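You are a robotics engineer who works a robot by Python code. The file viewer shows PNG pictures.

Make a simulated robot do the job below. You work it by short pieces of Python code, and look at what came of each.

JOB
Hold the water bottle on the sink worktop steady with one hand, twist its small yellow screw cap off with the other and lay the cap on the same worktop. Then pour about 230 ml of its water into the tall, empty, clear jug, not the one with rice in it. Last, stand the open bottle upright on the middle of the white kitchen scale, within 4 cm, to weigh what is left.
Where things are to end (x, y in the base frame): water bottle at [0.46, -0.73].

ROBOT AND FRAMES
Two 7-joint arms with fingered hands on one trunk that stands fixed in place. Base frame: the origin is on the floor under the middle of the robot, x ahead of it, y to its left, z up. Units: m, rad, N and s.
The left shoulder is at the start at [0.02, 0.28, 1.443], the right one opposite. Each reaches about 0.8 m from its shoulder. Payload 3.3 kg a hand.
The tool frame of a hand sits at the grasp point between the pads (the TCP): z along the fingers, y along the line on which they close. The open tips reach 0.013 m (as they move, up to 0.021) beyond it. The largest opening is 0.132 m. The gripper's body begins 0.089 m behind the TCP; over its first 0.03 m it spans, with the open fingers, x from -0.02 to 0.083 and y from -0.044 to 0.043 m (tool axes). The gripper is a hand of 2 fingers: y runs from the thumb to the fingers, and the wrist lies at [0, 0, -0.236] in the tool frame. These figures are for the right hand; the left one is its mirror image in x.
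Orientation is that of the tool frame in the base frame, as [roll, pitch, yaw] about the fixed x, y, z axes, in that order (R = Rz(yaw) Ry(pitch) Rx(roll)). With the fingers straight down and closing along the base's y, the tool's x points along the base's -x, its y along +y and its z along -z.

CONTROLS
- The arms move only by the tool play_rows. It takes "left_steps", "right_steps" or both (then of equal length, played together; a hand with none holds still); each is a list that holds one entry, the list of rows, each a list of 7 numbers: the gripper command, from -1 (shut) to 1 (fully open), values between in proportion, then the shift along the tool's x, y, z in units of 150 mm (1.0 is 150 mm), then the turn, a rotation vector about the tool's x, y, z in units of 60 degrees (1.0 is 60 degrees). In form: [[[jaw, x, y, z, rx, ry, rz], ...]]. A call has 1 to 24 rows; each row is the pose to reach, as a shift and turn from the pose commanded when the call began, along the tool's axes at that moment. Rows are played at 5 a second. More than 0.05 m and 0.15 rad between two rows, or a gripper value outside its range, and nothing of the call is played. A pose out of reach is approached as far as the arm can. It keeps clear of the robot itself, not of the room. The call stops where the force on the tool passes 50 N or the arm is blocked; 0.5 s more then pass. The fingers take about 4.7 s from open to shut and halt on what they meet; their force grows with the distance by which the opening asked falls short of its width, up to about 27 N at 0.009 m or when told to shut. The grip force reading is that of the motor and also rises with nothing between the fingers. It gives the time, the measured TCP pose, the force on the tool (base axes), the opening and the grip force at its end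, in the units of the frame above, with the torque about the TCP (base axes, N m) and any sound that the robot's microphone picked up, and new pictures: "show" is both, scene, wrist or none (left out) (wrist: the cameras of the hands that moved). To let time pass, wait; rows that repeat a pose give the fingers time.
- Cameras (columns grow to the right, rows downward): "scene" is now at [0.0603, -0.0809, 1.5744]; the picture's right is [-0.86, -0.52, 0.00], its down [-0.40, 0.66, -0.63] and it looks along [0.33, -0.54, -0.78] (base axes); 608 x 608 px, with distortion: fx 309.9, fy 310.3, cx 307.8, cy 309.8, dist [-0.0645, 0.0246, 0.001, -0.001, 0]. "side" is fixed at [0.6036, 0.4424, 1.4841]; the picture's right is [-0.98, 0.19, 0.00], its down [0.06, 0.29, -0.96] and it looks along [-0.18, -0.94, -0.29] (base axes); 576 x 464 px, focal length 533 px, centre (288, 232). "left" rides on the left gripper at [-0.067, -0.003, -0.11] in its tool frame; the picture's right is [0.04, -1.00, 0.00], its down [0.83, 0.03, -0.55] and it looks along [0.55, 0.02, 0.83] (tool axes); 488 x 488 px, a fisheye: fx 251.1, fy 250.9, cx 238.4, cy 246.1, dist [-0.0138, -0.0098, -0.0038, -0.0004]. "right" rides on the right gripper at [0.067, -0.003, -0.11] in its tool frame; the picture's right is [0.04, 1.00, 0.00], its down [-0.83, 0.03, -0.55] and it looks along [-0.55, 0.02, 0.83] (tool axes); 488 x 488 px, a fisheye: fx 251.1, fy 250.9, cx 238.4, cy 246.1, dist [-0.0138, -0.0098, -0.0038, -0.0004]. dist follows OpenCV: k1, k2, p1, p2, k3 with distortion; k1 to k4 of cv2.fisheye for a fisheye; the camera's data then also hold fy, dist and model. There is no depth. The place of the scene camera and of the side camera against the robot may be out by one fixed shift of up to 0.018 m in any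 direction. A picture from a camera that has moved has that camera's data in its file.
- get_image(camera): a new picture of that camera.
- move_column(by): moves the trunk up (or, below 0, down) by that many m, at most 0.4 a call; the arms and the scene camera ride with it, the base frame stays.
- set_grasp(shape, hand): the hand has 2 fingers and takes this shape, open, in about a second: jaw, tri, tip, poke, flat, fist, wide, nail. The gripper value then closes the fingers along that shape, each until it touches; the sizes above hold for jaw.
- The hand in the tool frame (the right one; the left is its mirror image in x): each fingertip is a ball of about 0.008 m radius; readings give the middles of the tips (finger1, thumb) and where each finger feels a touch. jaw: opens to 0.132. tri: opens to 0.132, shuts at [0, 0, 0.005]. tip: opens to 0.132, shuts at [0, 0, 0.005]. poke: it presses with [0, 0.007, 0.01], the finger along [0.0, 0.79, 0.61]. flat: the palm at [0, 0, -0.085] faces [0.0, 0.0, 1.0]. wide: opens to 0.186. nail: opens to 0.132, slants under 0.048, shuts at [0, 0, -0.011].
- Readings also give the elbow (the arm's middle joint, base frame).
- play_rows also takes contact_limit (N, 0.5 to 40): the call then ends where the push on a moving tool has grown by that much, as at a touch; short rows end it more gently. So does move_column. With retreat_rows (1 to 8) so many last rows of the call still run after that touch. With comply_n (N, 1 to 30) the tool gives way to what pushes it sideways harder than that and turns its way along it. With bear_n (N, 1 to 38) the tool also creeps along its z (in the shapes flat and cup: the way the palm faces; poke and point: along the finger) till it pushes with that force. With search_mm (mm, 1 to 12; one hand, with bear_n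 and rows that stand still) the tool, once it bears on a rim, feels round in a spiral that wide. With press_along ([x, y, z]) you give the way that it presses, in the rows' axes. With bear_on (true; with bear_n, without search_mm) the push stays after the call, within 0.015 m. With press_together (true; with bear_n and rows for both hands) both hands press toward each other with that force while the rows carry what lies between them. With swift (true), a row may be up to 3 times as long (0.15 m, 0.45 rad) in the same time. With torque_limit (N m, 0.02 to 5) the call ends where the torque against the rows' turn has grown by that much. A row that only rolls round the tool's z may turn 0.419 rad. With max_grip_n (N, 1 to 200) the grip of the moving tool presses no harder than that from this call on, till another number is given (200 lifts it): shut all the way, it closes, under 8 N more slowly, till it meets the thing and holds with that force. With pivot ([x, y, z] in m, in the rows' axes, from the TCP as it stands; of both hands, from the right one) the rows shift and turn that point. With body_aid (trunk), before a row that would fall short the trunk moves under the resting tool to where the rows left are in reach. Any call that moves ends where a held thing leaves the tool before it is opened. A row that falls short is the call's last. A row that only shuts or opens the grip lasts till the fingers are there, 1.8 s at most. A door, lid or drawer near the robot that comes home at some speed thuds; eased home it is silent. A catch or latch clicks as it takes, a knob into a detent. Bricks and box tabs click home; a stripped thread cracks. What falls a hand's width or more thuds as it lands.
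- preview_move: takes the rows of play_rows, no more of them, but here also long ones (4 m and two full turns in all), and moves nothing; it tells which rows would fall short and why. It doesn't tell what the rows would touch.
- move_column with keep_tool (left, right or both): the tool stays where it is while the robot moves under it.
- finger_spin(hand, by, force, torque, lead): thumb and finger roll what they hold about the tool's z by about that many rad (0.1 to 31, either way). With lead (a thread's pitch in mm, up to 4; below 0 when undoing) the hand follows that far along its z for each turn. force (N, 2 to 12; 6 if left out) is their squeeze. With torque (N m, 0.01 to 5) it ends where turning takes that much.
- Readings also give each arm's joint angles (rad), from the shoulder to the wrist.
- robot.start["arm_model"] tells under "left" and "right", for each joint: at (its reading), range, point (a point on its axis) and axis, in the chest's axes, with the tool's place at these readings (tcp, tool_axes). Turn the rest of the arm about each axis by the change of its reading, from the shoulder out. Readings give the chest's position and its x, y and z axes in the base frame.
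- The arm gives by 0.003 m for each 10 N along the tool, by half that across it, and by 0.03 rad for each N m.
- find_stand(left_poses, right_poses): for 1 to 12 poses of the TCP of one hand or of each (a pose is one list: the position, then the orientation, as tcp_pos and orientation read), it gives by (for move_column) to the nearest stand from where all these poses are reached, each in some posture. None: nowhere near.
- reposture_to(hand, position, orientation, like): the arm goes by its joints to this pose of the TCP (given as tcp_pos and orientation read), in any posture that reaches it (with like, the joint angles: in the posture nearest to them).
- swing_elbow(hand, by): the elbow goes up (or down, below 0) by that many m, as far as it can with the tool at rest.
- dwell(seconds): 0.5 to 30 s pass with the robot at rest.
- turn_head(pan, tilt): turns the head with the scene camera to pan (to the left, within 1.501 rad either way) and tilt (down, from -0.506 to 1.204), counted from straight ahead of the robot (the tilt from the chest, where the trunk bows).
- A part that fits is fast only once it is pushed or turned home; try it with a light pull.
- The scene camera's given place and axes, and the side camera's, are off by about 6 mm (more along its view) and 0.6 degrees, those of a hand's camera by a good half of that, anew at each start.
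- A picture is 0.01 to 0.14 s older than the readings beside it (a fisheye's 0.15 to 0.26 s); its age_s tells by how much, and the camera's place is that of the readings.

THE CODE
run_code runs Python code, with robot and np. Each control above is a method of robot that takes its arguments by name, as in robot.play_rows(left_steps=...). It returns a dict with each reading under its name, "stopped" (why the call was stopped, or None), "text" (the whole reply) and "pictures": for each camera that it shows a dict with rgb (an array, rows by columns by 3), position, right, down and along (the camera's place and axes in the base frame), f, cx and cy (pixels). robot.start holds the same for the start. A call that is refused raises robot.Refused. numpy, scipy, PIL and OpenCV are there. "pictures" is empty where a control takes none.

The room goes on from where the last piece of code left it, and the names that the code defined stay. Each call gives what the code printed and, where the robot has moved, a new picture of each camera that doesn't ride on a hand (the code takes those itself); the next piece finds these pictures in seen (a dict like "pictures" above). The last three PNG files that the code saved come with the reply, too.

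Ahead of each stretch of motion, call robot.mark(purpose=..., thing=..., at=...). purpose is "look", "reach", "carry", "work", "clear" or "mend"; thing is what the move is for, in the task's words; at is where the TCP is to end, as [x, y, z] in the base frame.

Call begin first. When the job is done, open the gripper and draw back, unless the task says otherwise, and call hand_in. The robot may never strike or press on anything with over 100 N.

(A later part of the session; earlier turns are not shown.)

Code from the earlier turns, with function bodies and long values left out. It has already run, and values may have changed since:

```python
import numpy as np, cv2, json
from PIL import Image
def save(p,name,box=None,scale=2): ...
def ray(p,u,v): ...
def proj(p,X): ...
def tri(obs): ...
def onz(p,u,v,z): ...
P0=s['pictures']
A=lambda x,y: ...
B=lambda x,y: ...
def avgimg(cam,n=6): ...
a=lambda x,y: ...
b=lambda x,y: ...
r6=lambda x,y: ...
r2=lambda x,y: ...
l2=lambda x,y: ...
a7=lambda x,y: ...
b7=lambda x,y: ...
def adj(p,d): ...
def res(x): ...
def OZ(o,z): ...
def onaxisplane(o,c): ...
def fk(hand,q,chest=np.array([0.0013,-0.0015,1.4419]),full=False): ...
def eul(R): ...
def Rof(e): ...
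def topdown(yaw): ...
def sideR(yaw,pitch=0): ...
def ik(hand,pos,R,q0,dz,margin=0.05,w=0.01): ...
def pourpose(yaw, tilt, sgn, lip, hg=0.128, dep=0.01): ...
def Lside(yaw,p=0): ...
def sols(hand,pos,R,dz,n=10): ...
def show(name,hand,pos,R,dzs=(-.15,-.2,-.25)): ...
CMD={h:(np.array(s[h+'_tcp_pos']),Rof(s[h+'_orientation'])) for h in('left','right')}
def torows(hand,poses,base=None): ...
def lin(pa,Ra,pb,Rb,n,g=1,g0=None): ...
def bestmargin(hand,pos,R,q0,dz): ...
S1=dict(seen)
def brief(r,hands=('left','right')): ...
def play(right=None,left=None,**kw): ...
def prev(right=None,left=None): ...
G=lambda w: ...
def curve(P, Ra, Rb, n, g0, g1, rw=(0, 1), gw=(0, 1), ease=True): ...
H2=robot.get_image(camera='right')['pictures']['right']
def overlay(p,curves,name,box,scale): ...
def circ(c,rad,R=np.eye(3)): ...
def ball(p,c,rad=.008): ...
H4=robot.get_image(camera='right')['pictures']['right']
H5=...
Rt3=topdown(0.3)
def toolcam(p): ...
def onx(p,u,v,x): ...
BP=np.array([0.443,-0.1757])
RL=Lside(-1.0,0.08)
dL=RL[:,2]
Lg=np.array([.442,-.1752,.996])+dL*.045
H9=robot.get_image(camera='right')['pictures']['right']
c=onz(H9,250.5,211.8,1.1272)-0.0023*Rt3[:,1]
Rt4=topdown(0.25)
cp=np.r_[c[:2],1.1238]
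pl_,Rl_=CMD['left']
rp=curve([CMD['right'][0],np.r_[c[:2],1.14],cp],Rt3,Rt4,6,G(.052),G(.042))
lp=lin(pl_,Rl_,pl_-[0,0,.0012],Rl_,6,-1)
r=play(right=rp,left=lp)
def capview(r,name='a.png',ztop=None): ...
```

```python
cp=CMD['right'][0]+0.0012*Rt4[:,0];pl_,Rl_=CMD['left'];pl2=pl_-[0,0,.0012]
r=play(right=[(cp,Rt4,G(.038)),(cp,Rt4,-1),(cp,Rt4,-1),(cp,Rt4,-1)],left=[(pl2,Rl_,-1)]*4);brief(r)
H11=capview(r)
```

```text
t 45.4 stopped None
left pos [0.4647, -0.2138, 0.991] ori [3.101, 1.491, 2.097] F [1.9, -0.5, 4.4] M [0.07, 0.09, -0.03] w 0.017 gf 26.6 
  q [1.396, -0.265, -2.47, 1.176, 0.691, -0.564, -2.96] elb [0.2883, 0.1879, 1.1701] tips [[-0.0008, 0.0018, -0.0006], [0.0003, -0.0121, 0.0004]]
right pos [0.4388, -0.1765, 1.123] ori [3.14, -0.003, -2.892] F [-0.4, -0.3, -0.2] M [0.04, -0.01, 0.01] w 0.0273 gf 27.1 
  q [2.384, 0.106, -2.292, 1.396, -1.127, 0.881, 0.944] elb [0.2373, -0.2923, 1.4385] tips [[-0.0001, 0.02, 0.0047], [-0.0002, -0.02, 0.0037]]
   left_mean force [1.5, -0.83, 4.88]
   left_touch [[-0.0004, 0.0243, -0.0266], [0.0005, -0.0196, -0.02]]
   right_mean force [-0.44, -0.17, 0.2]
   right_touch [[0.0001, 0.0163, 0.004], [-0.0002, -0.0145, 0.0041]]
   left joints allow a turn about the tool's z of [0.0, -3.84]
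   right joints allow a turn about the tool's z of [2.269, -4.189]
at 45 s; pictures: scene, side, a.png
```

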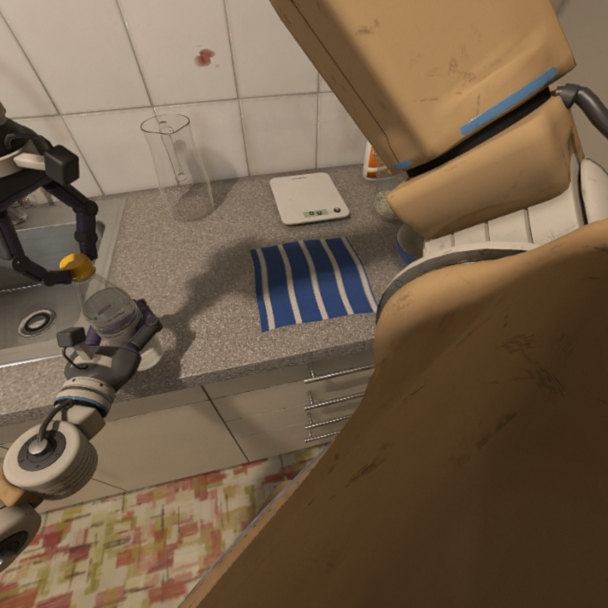

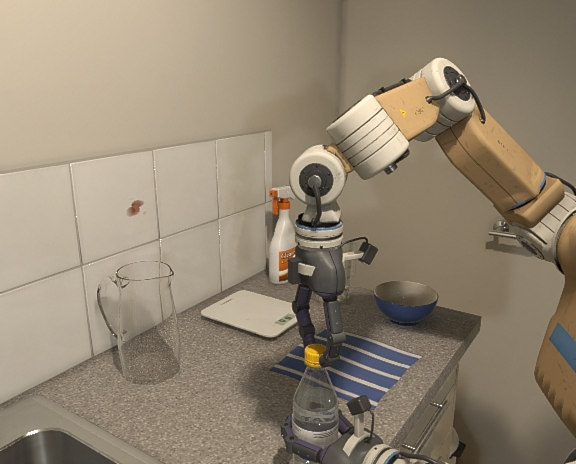

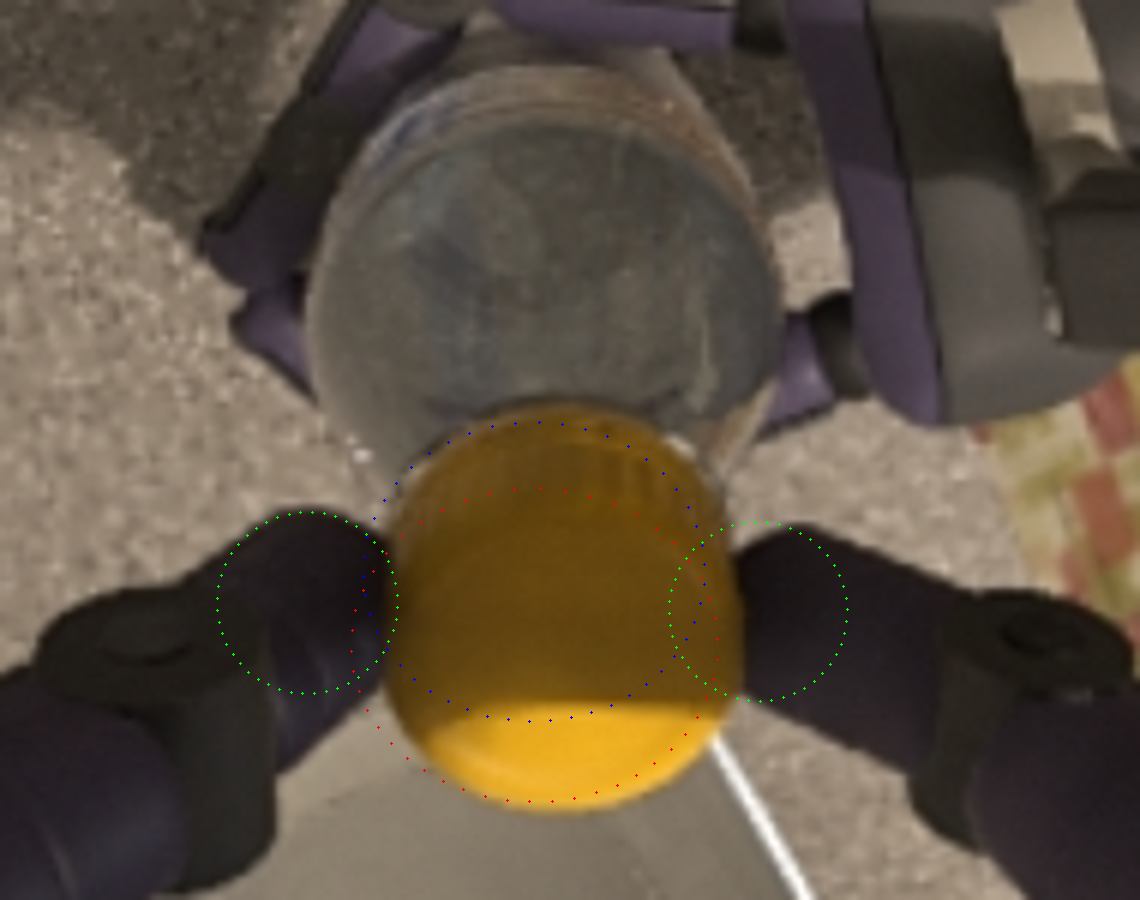

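```python
robot.mark(purpose='work',thing='yellow screw cap',at=[float(v) for v in cp+[0,0,.006]])
r=play(right=lin(cp,Rt4,cp,topdown(0.40),4,-1));brief(r)
H12=capview(r)
```

```text
t 46.6 stopped None
left pos [0.465, -0.2138, 0.9908] ori [3.116, 1.49, 2.115] F [1.4, -1.1, 3.2] M [0.02, 0.1, 0.17] w 0.0162 gf 26.9 
  q [1.395, -0.267, -2.468, 1.176, 0.688, -0.571, -2.96] elb [0.2912, 0.1858, 1.1681] tips [[-0.0006, 0.0003, -0.0004], [0.0003, -0.0108, 0.0005]]
right pos [0.4386, -0.1765, 1.1233] ori [-3.14, -0.002, -2.75] F [-0.6, 0.1, 1.3] M [0.16, 0.04, -0.17] w 0.0271 gf 26.8 
  q [2.374, 0.11, -2.265, 1.388, -1.164, 0.866, 0.785] elb [0.2421, -0.2924, 1.4375] tips [[-0.0001, 0.02, 0.0047], [-0.0002, -0.02, 0.0037]]
   left_touch [[-0.0003, 0.0244, -0.0297], [0.0004, -0.0226, -0.0261]]
   right_touch [[0.0001, 0.0164, 0.0051], [0.0001, -0.0155, 0.0028]]
   right joints allow a turn about the tool's z of [2.269, -4.014]
at 47 s; pictures: scene, side, a.png
```

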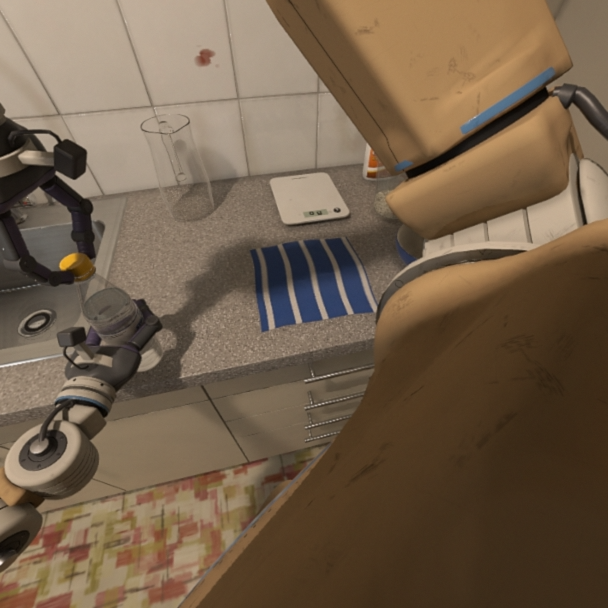

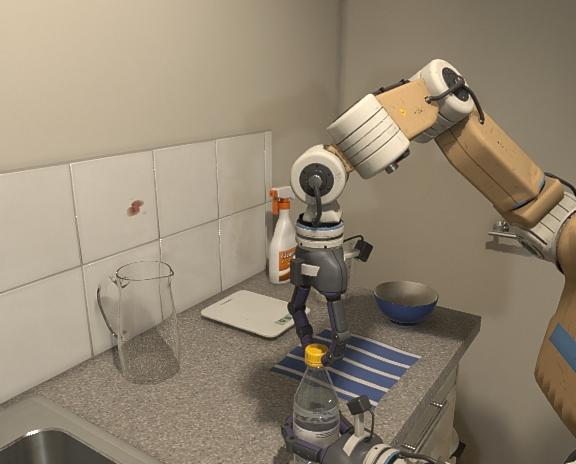

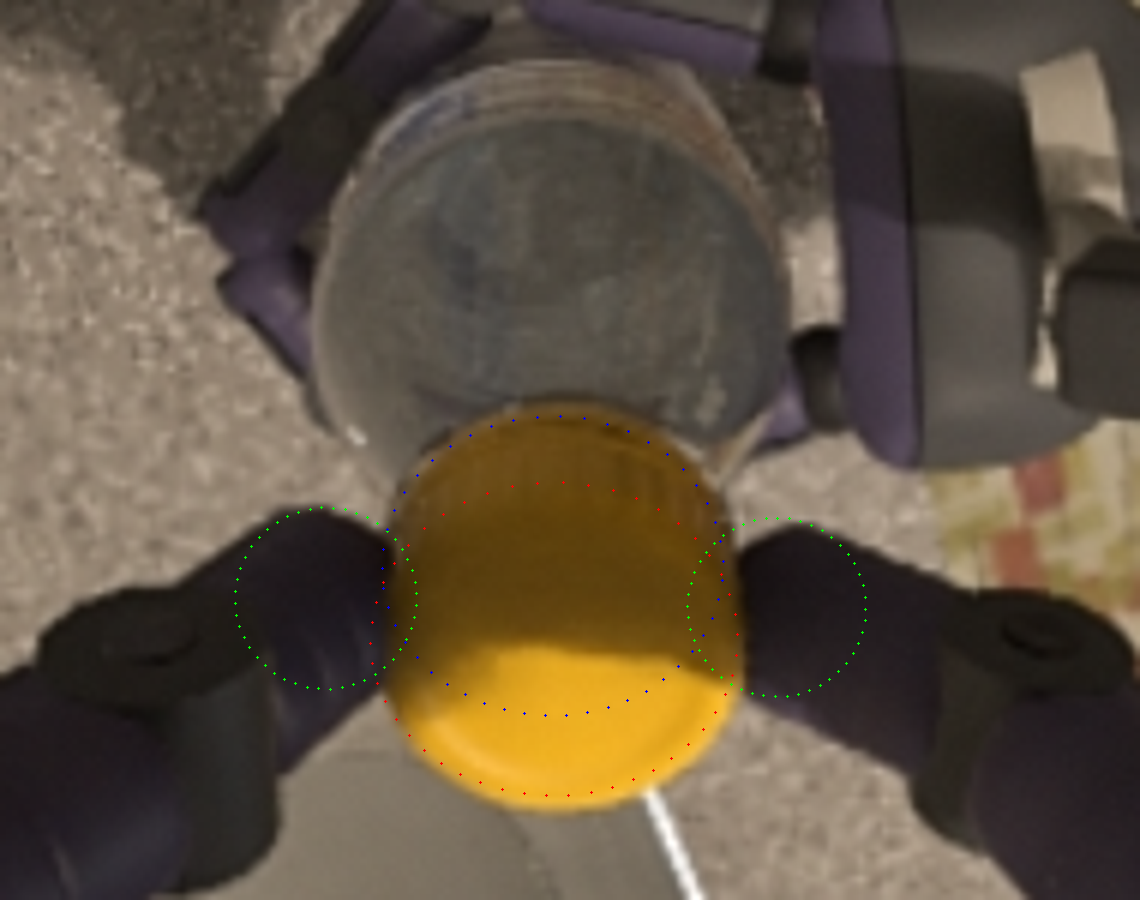

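```python
def enh(p,box,scale,lo=None,hi=None):
    a_=np.asarray(p['rgb'],float)[box[1]:box[3],box[0]:box[2],:2].mean(2)
    a_=a_-cv2.GaussianBlur(a_,(0,0),3);a_=np.clip(128+a_*14,0,255).astype(np.uint8)
    return cv2.resize(a_,None,fx=scale,fy=scale,interpolation=cv2.INTER_CUBIC)
Image.fromarray(np.vstack([enh(H,(205,190,285,225),12) for H in(H11,H12)])).save('a.png')
S12=dict(seen);L12=robot.get_image(camera='left')['pictures']['left'];save(L12,'b.png',None,2)
save(S12['scene'],'c.png',(50,240,180,380),7)
```

```text
at 47 s; pictures: a.png, b.png, c.png
```

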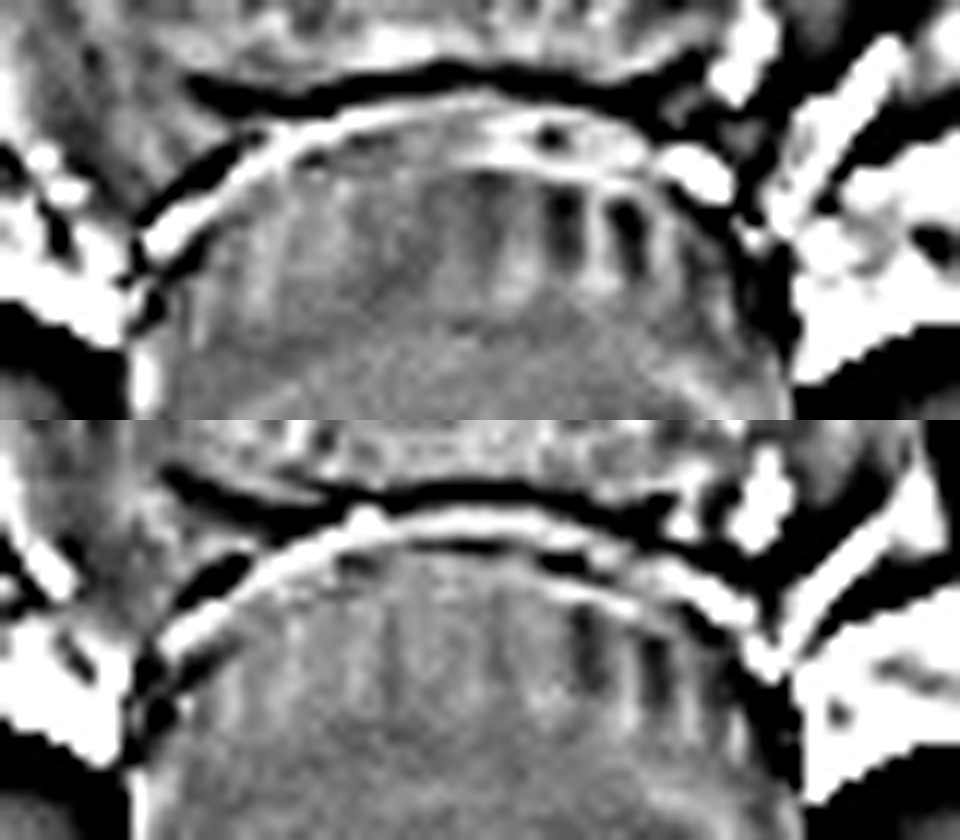

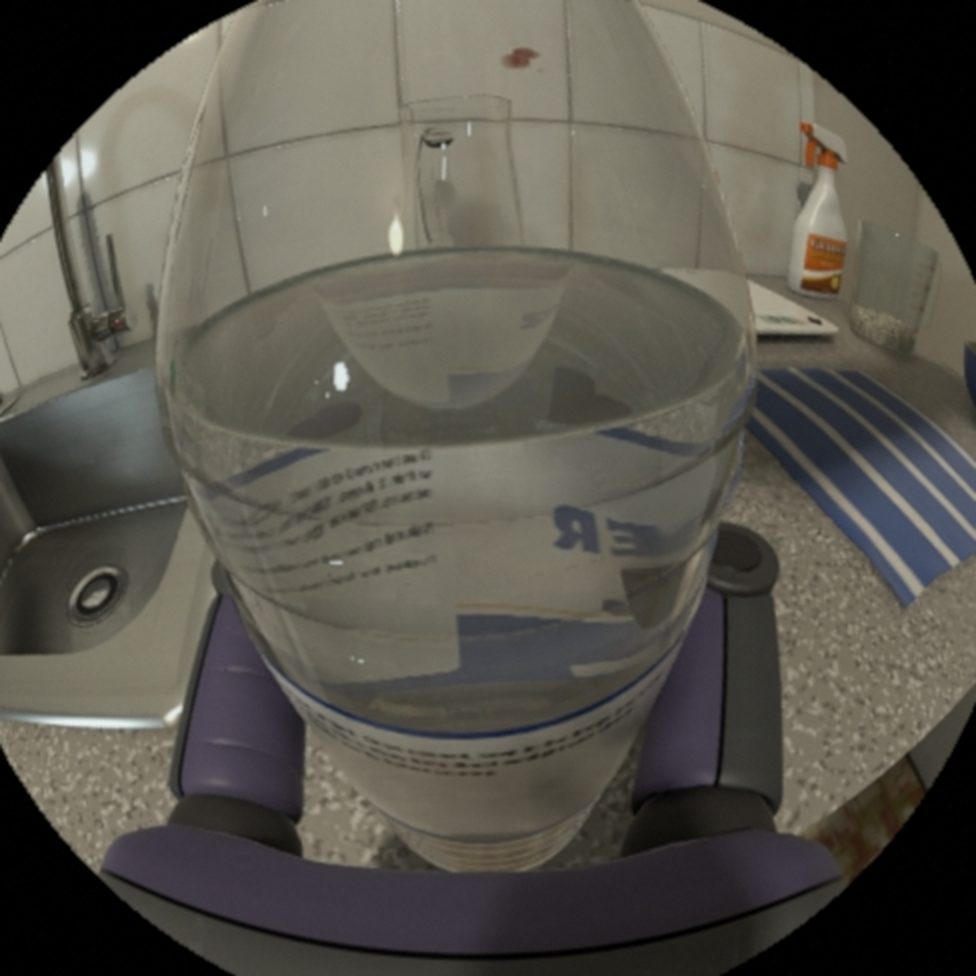

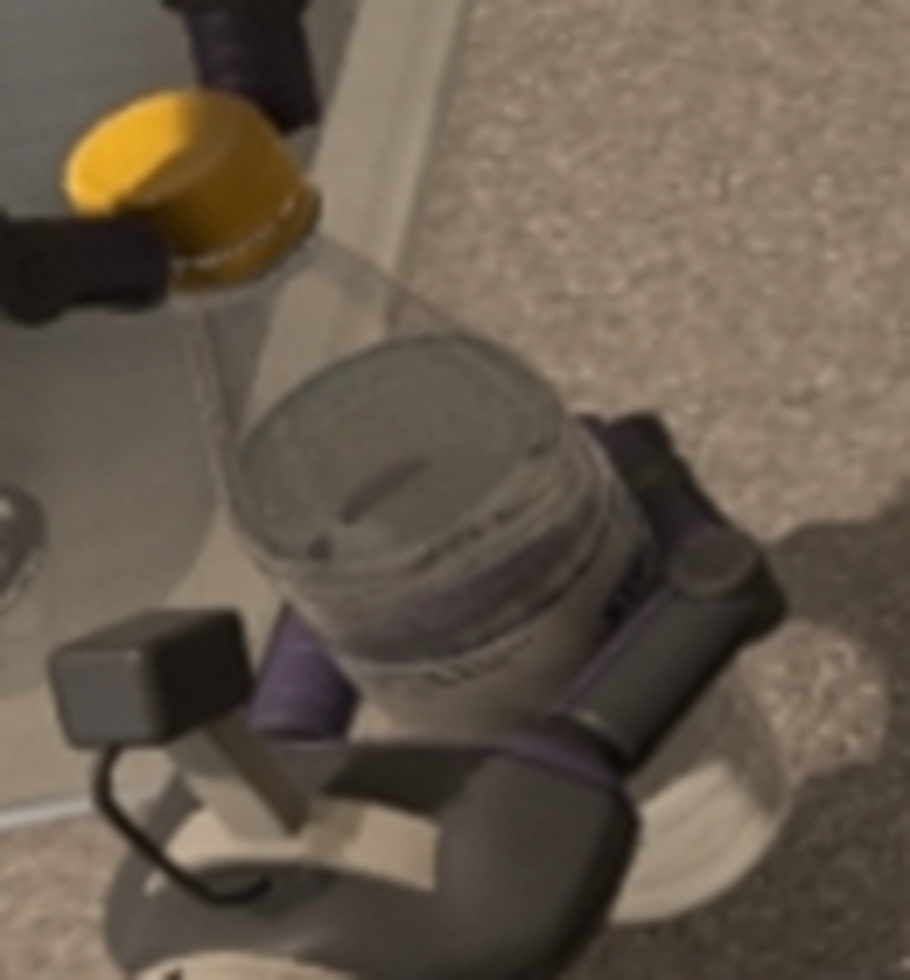

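```python
r=play(right=lin(cp,CMD['right'][1],cp,topdown(0.62),3,-1));brief(r)
H13=capview(r,'c.png');L13=robot.get_image(camera='left')['pictures']['left']
Image.fromarray(np.vstack([enh(H,(205,190,285,225),12) for H in(H12,H13)])).save('a.png')
def crop(p,box,sc_): return cv2.resize(np.asarray(p['rgb']).astype(np.uint8)[box[1]:box[3],box[0]:box[2]],None,fx=sc_,fy=sc_,interpolation=cv2.INTER_CUBIC)
Image.fromarray(np.vstack([crop(L,(90,210,390,400),3) for L in(L12,L13)])).save('b.png')
```

```text
t 47.6 stopped None
left pos [0.4674, -0.2126, 0.9909] ori [-3.13, 1.49, 2.157] F [2.0, -1.3, 4.3] M [0.01, 0.2, 0.14] w 0.0135 gf 27.1 
  q [1.391, -0.267, -2.466, 1.175, 0.689, -0.572, -2.96] elb [0.2912, 0.1858, 1.1681] tips [[-0.0006, 0.0003, -0.0004], [0.0003, -0.0108, 0.0005]]
right pos [0.4389, -0.1762, 1.1241] ori [-3.141, -0.004, -2.533] F [-2.1, -0.4, -0.3] M [0.09, 0.05, -0.23] w 0.0271 gf 27.0 
  q [2.372, 0.113, -2.264, 1.389, -1.168, 0.864, 0.564] elb [0.2421, -0.2924, 1.4375] tips [[0.0004, 0.0201, 0.0043], [-0.0002, -0.02, 0.0037]]
   left_touch [[0.0007, 0.0284, -0.0479], [0.0, -0.0243, -0.0289]]
   right_touch [[-0.0003, 0.0156, 0.0053], [-0.0012, -0.0147, 0.003]]
   right joints allow a turn about the tool's z of [2.618, -3.665]
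at 48 s; pictures: scene, side, c.png, a.png, b.png
```

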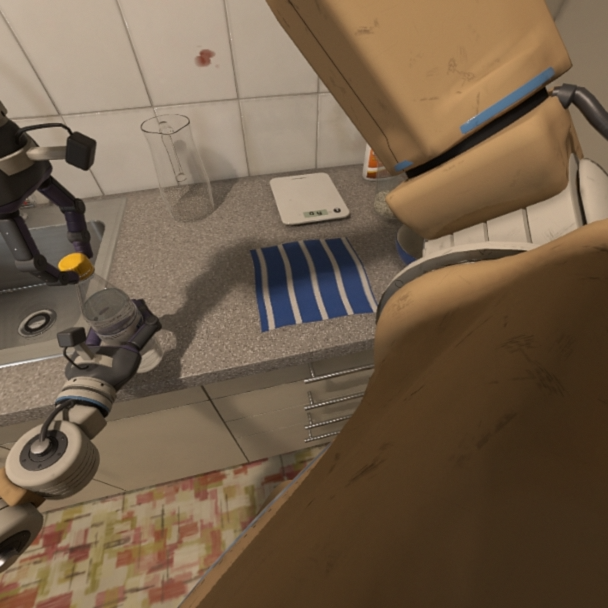

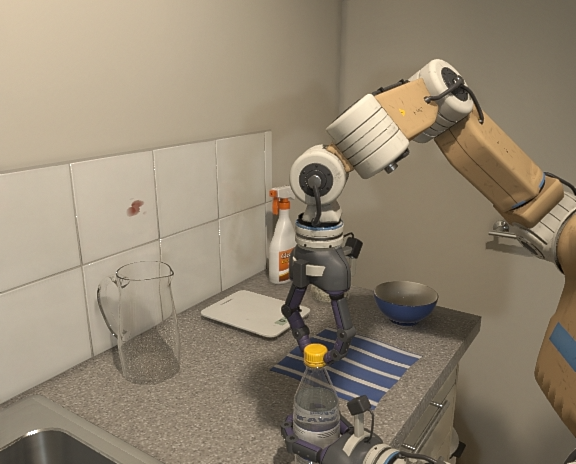

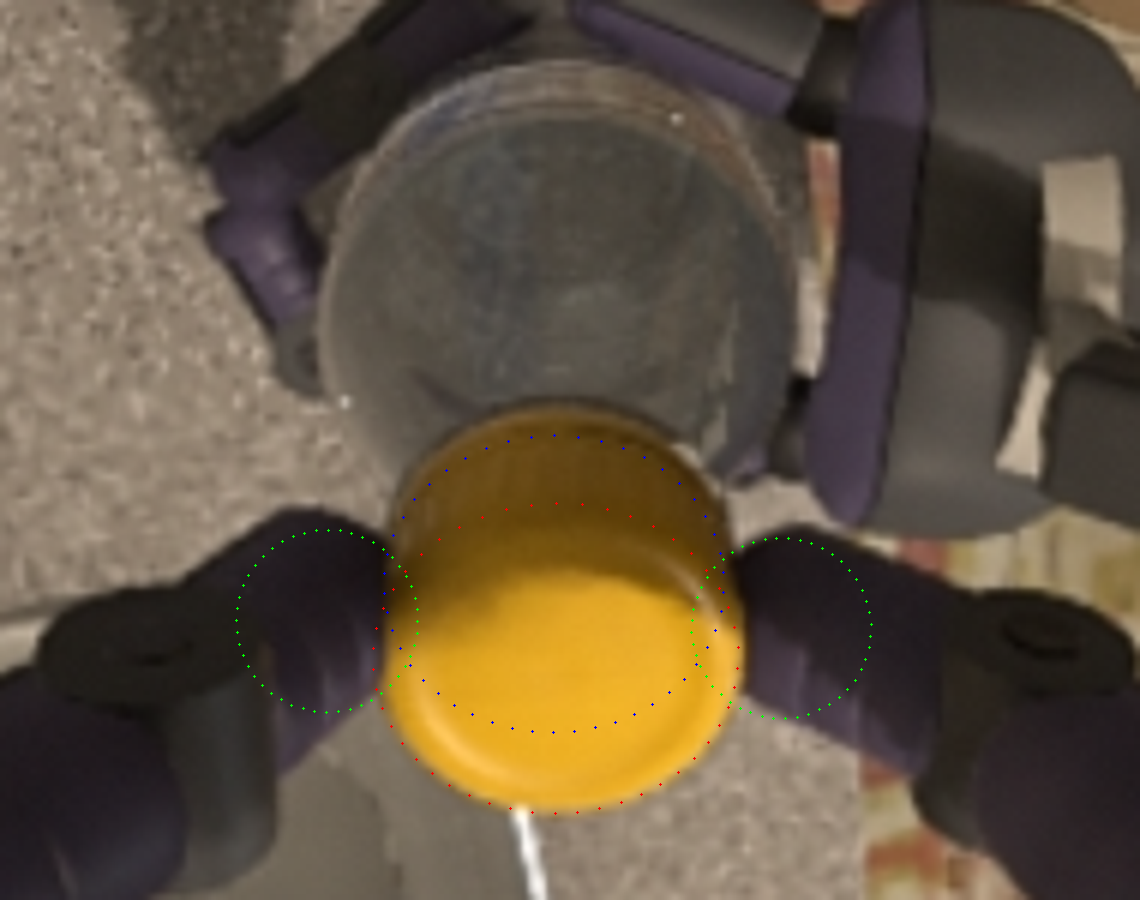

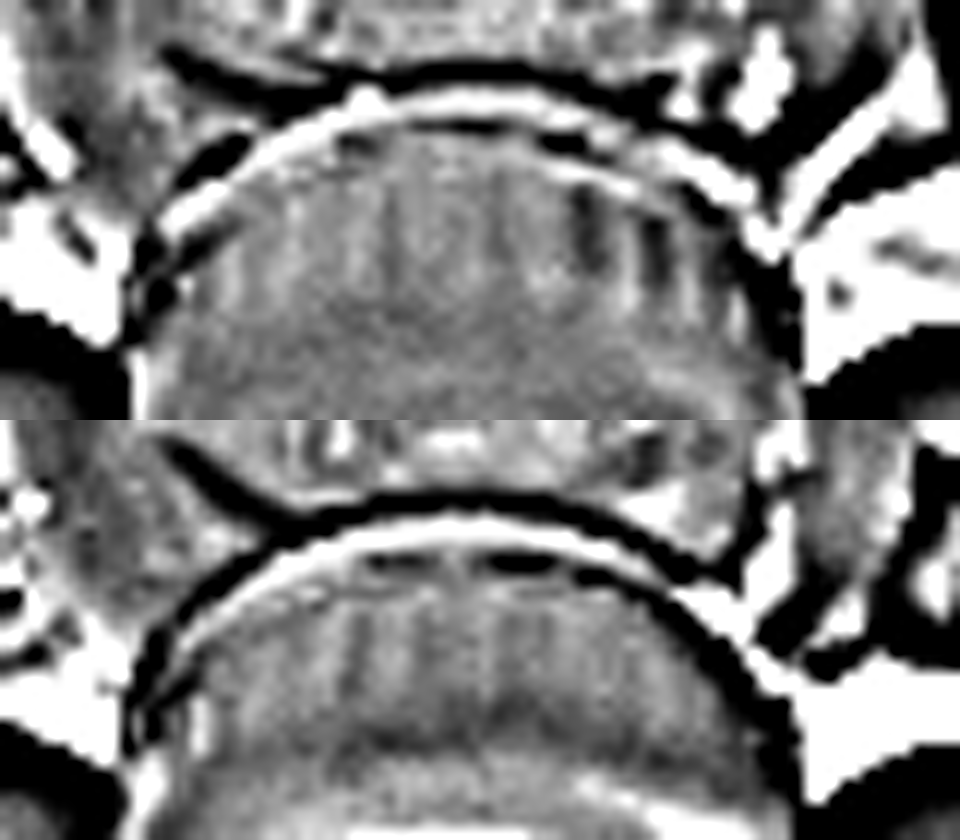

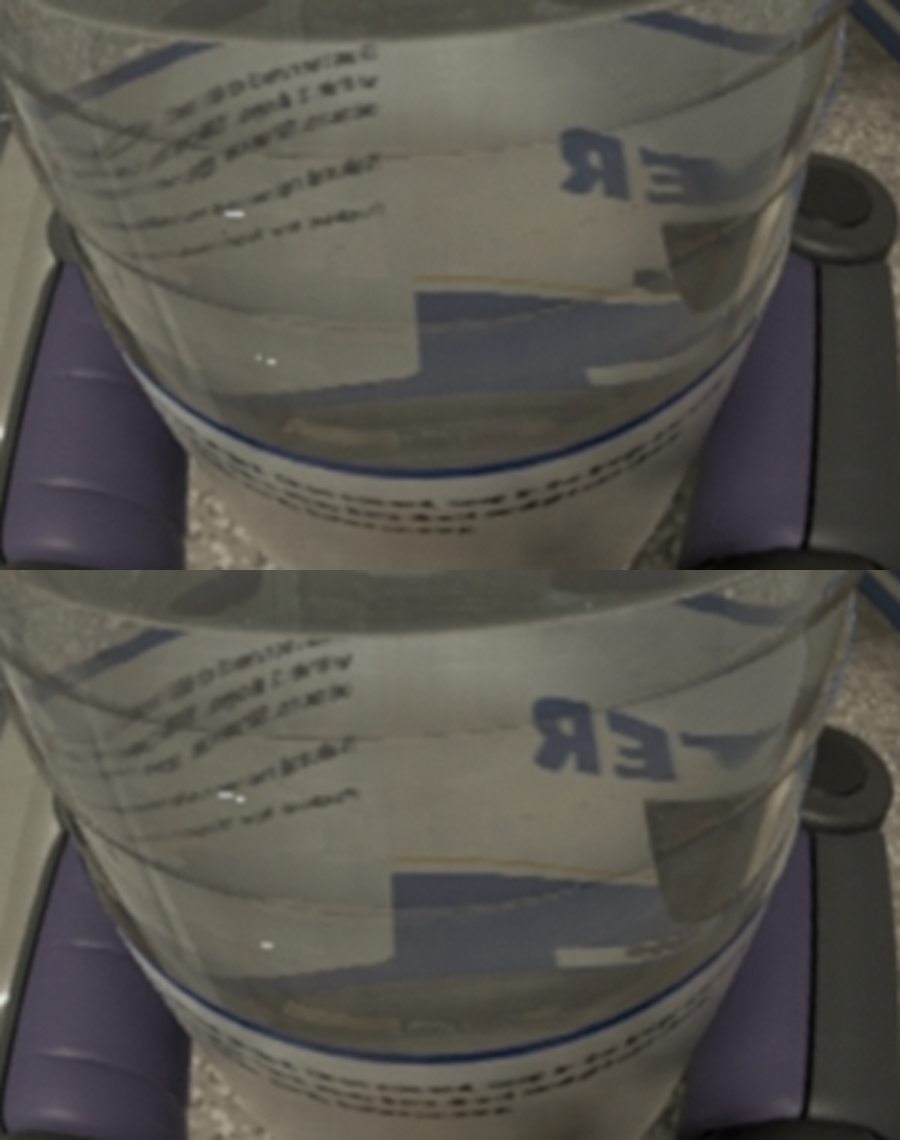

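```python
R0=CMD['right'][1];cp2=cp-0.001*R0[:,0]
r=play(right=[(cp2,R0,-1),(cp2,topdown(0.80),-1),(cp2,topdown(0.98),-1)],torque_limit=0.2);brief(r)
H14=capview(r,'c.png');L14=robot.get_image(camera='left')['pictures']['left']
Image.fromarray(np.vstack([enh(H,(205,190,285,225),12) for H in(H13,H14)])).save('a.png')
Image.fromarray(np.vstack([crop(L,(90,210,390,400),3) for L in(L13,L14)])).save('b.png')
```

```text
t 48.7 stopped None
left pos [0.468, -0.2105, 0.9914] ori [-3.034, 1.492, 2.252] F [4.2, 1.3, 4.5] M [-0.23, 0.37, 0.01] w 0.0132 gf 27.0 
  q [1.395, -0.262, -2.468, 1.176, 0.695, -0.564, -2.953] elb [0.2894, 0.1886, 1.1709] tips [[0.0009, 0.001, 0.001], [0.0, -0.0101, 0.0002]]
right pos [0.4394, -0.1764, 1.1243] ori [-3.141, -0.002, -2.173] F [-4.3, -3.4, 0.2] M [0.05, 0.1, -0.23] w 0.0249 gf 26.2 
  q [2.386, 0.106, -2.286, 1.395, -1.14, 0.878, 0.218] elb [0.2397, -0.2913, 1.4437] tips [[0.0006, 0.0169, 0.0038], [0.0, -0.0189, 0.0026]]
   left_touch [[-0.0001, 0.0289, -0.0477], [0.0014, -0.0247, -0.0288]]
   right_touch [[-0.0018, 0.0132, 0.0038], [-0.0031, -0.0146, 0.0033]]
   right joints allow a turn about the tool's z of [2.967, -3.316]
at 49 s; pictures: scene, side, c.png, a.png, b.png
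```

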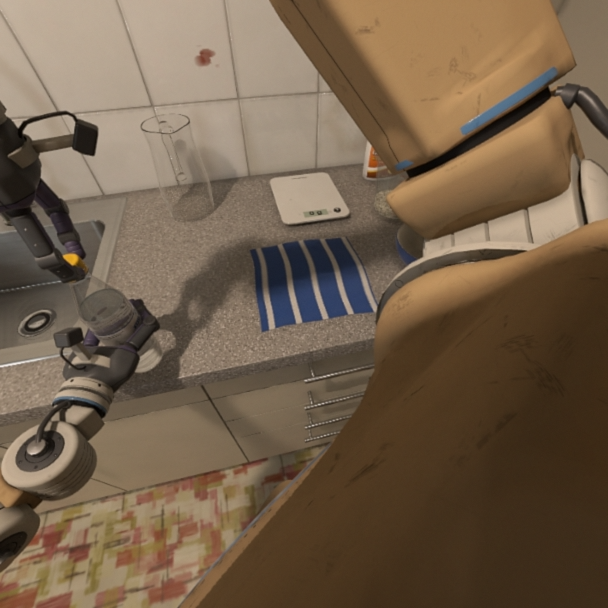

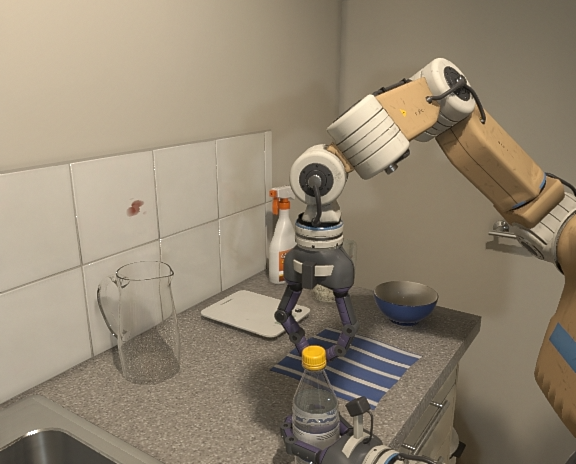

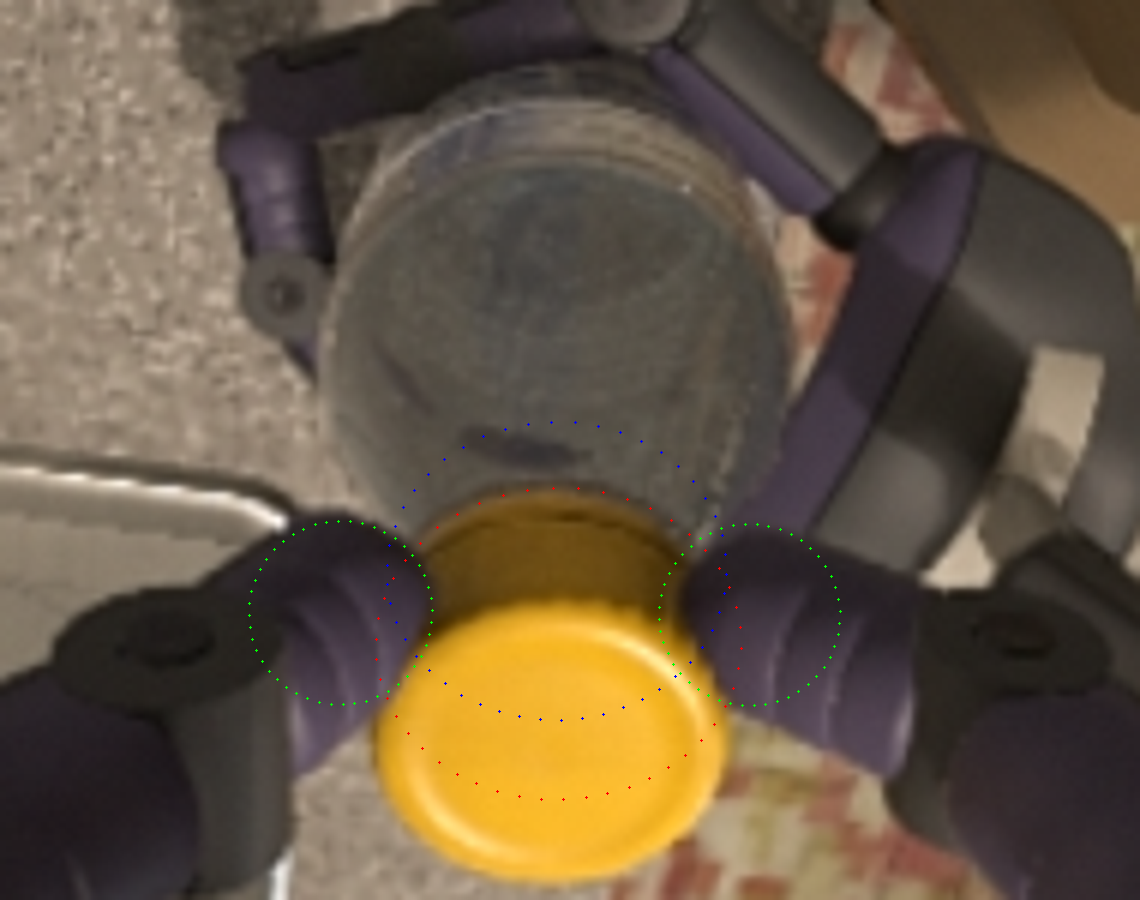

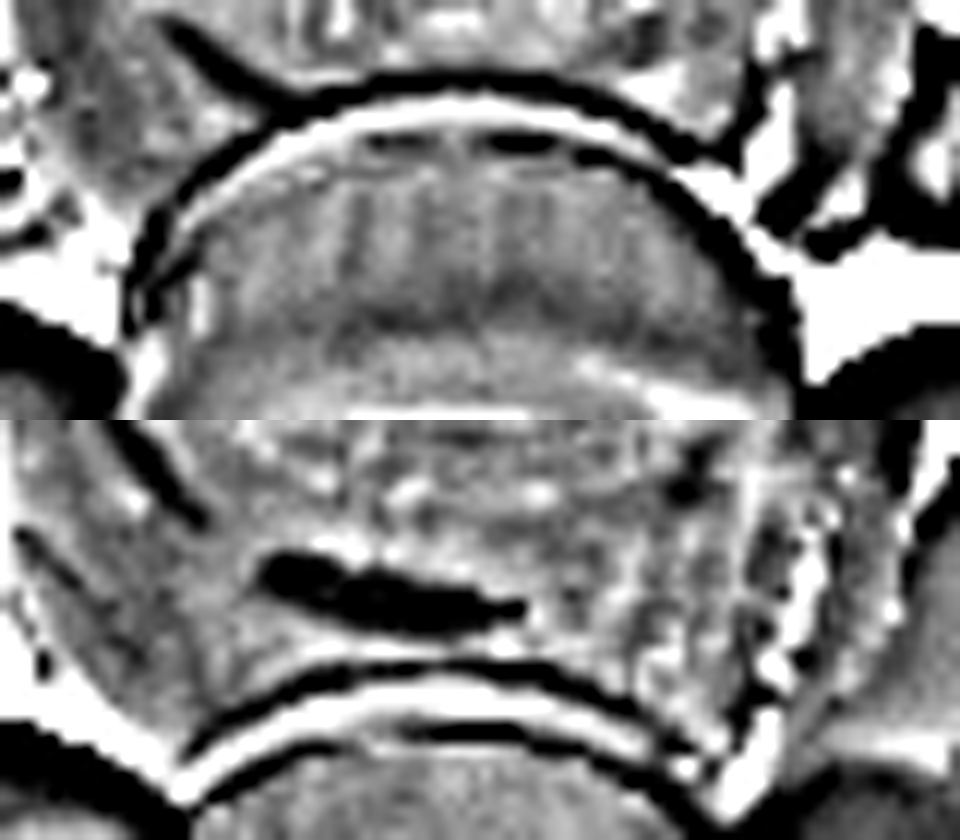

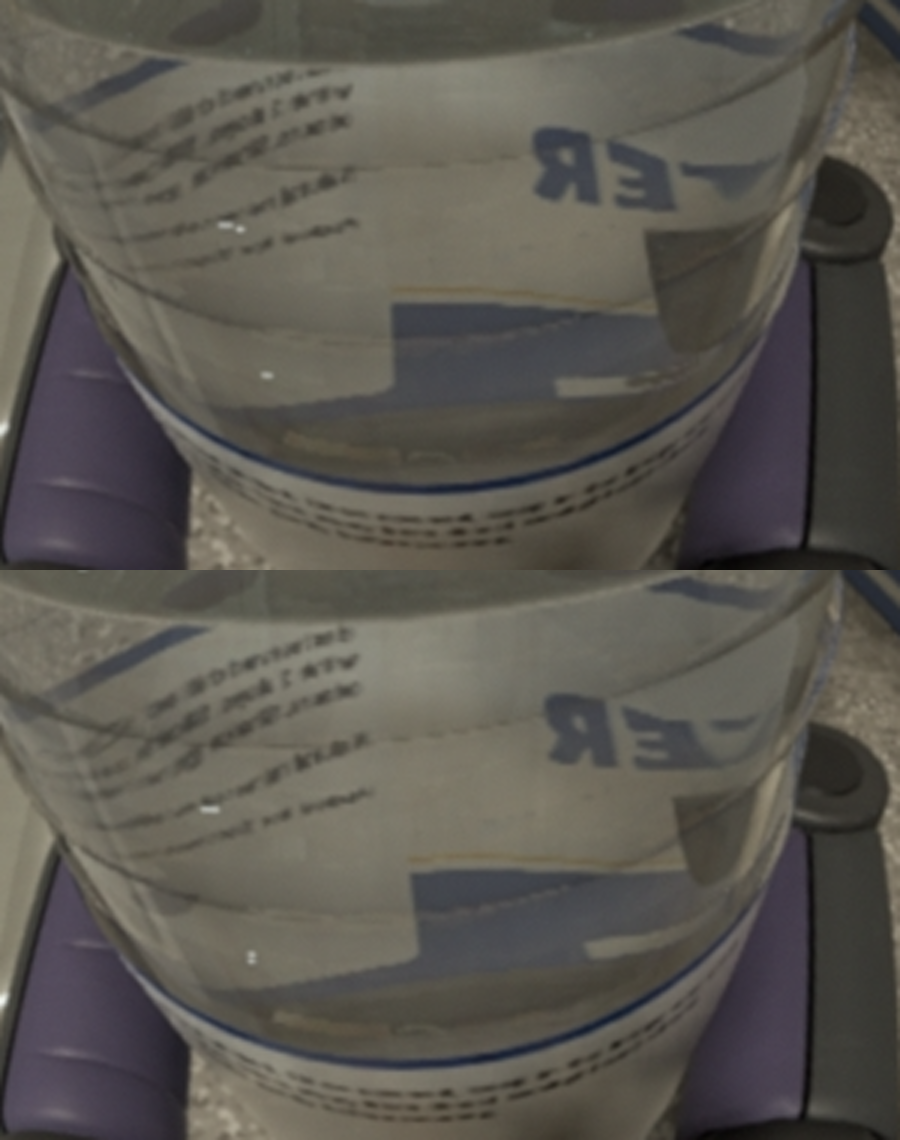

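```python
save(H4,'a.png',(150,190,340,280),7)
save(seen['side'],'b.png',(270,290,370,390),10)
save(H5,'c.png',(135,5,335,150),6)
print(r['text'])
```

```text
time: 48.7
left_tcp_pos: [0.468, -0.2105, 0.9914]
left_orientation: [-3.034, 1.492, 2.252]
left_force: [4.2, 1.3, 4.5]
left_moment: [-0.23, 0.37, 0.01]
left_gripper_width: 0.0132
left_grip_force: 27.0
left_shape: jaw
left_fingertips: [[0.0009, 0.001, 0.001], [0.0, -0.0101, 0.0002]]
left_touch: [[-0.0001, 0.0289, -0.0477], [0.0014, -0.0247, -0.0288]]
left_joint angles: [1.395, -0.262, -2.468, 1.176, 0.695, -0.564, -2.953]
left_elbow: [0.2894, 0.1886, 1.1709]
right_tcp_pos: [0.4394, -0.1764, 1.1243]
right_orientation: [-3.141, -0.002, -2.173]
right_force: [-4.3, -3.4, 0.2]
right_moment: [0.05, 0.1, -0.23]
right_gripper_width: 0.0249
right_grip_force: 26.2
right_shape: tip
right_fingertips: [[0.0006, 0.0169, 0.0038], [0.0, -0.0189, 0.0026]]
right_touch: [[-0.0018, 0.0132, 0.0038], [-0.0031, -0.0146, 0.0033]]
right_joint angles: [2.386, 0.106, -2.286, 1.395, -1.14, 0.878, 0.218]
right_elbow: [0.2397, -0.2913, 1.4437]
right joints allow a turn about the tool's z of: [2.967, -3.316]
trunk travel left (down, up): [-0.525, 0.236]
chest position: [0.0085, -0.0016, 1.2432]
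chest axes: [[0.9998, 0.0, -0.0188], [0.0, 1.0, 0.0008], [0.0188, -0.0008, 0.9998]]
head pan, tilt: [-1.028, 0.887]
at 49 s; pictures: a.png, b.png, c.png
```

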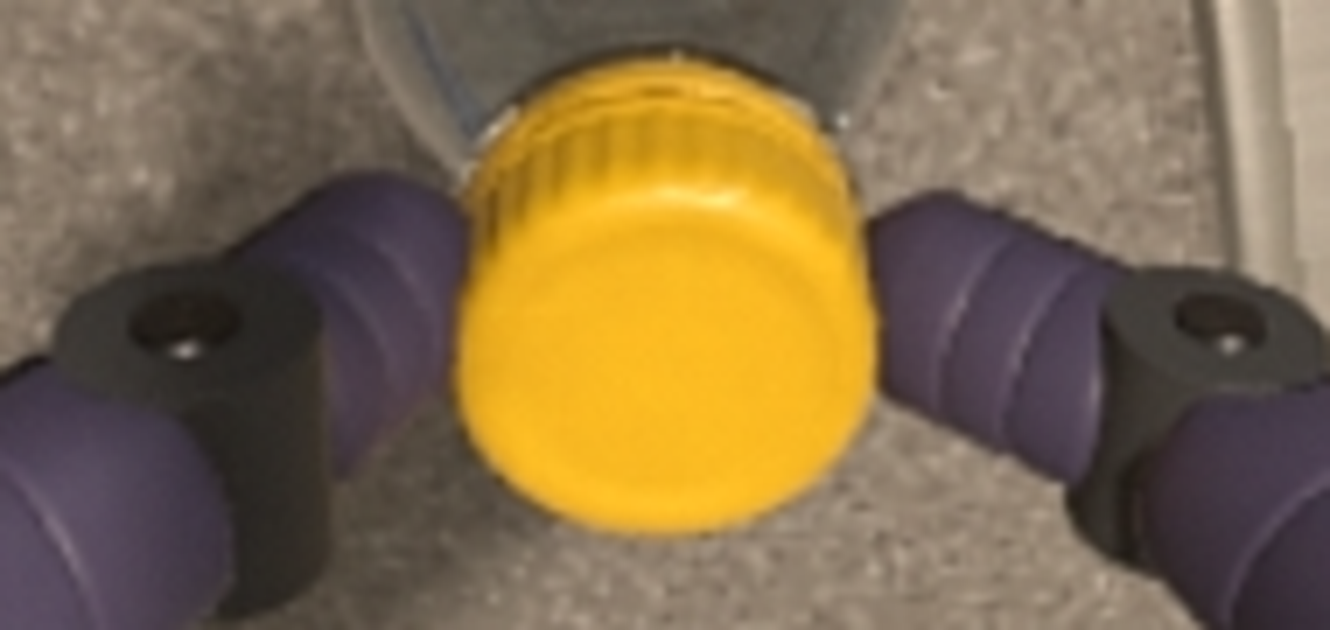

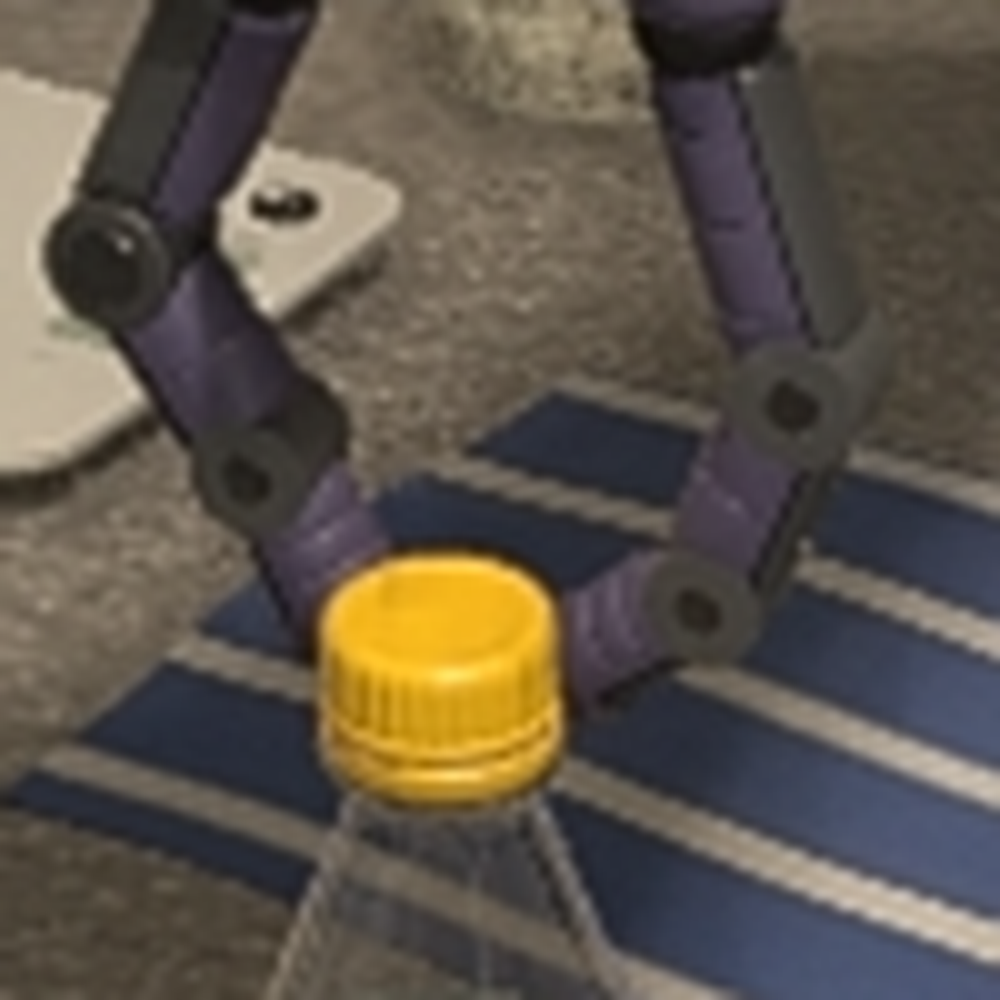

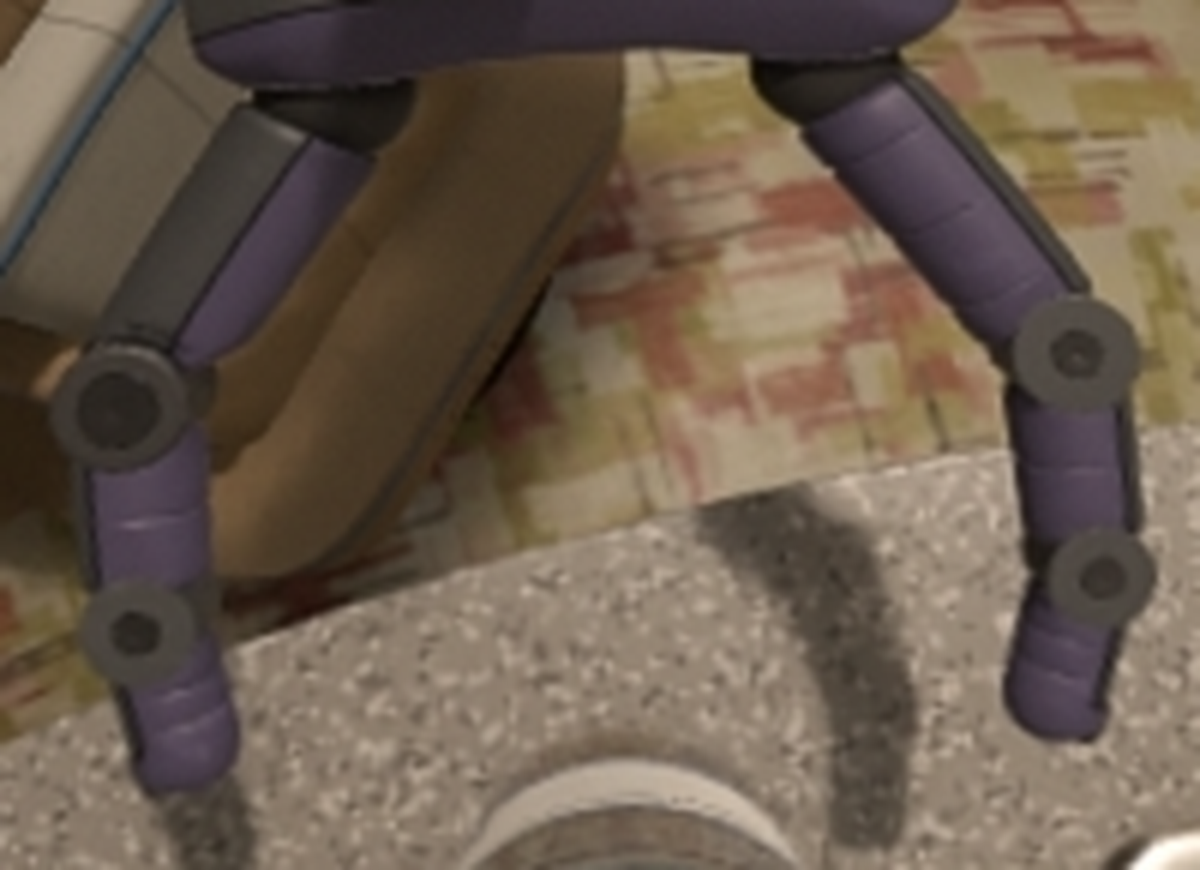

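```python
Image.fromarray(np.hstack([crop(P0['side'],(222,287,252,317),16),crop(S1['side'],(222,287,252,317),16),crop(seen['side'],(299,343,329,373),16)])).save('a.png')
Image.fromarray(np.vstack([crop(H2,(200,185,280,215),12),crop(H5,(205,190,285,220),12),crop(H13,(205,190,285,220),12),crop(H14,(203,204,283,234),12)])).save('b.png')
for p,box in((P0['side'],(232,289,242,313)),(S12['side'],(311,341,321,372)),(seen['side'],(309,343,319,374))):
    a_=np.asarray(p['rgb'],float)[box[1]:box[3],box[0]:box[2]]
    print(a_[:,2:8,0].mean(1).round());print((a_[:,2:8,0]-a_[:,2:8,2]).mean(1).round())
```

```text
[118. 113. 162. 244. 244. 244. 244. 245. 245. 251. 252. 230. 216. 215. 213. 208. 234. 189. 218. 199. 170. 166. 154. 148.]
[ 26.  40.  82. 144. 187. 200. 202. 202. 202. 201. 193. 193. 192. 191. 188. 181. 162. 143. 143. 139. 106.  62.  37.  32.]
[ 42.  45.  86. 139. 140. 140. 149. 194. 231. 235. 237. 230. 234. 255. 237. 210. 201. 202. 203. 200. 202. 226. 168. 224. 195. 172. 142.  98.  86.
  75.  69.]
[ -9.   8.  46.  89. 114. 125. 141. 165. 190. 204. 207. 203. 194. 176. 178. 178. 178. 178. 177. 176. 172. 160. 148. 149. 145. 113.  62.  30.  15.
   7.   1.]
[ 42.  53. 135. 251. 246. 243. 243. 246. 248. 247. 246. 246. 241. 249. 255. 240. 219. 211. 211. 210. 204. 217. 223. 174. 249. 194. 165.  98.  92.
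  78.  70.]
[-10.  24.  93. 168. 208. 217. 217. 218. 218. 219. 218. 216. 211. 201. 178. 190. 191. 190. 187. 185. 185. 180. 165. 154. 156. 153. 117.  66.  30.
  14.   6.]
at 49 s; pictures: a.png, b.png
```

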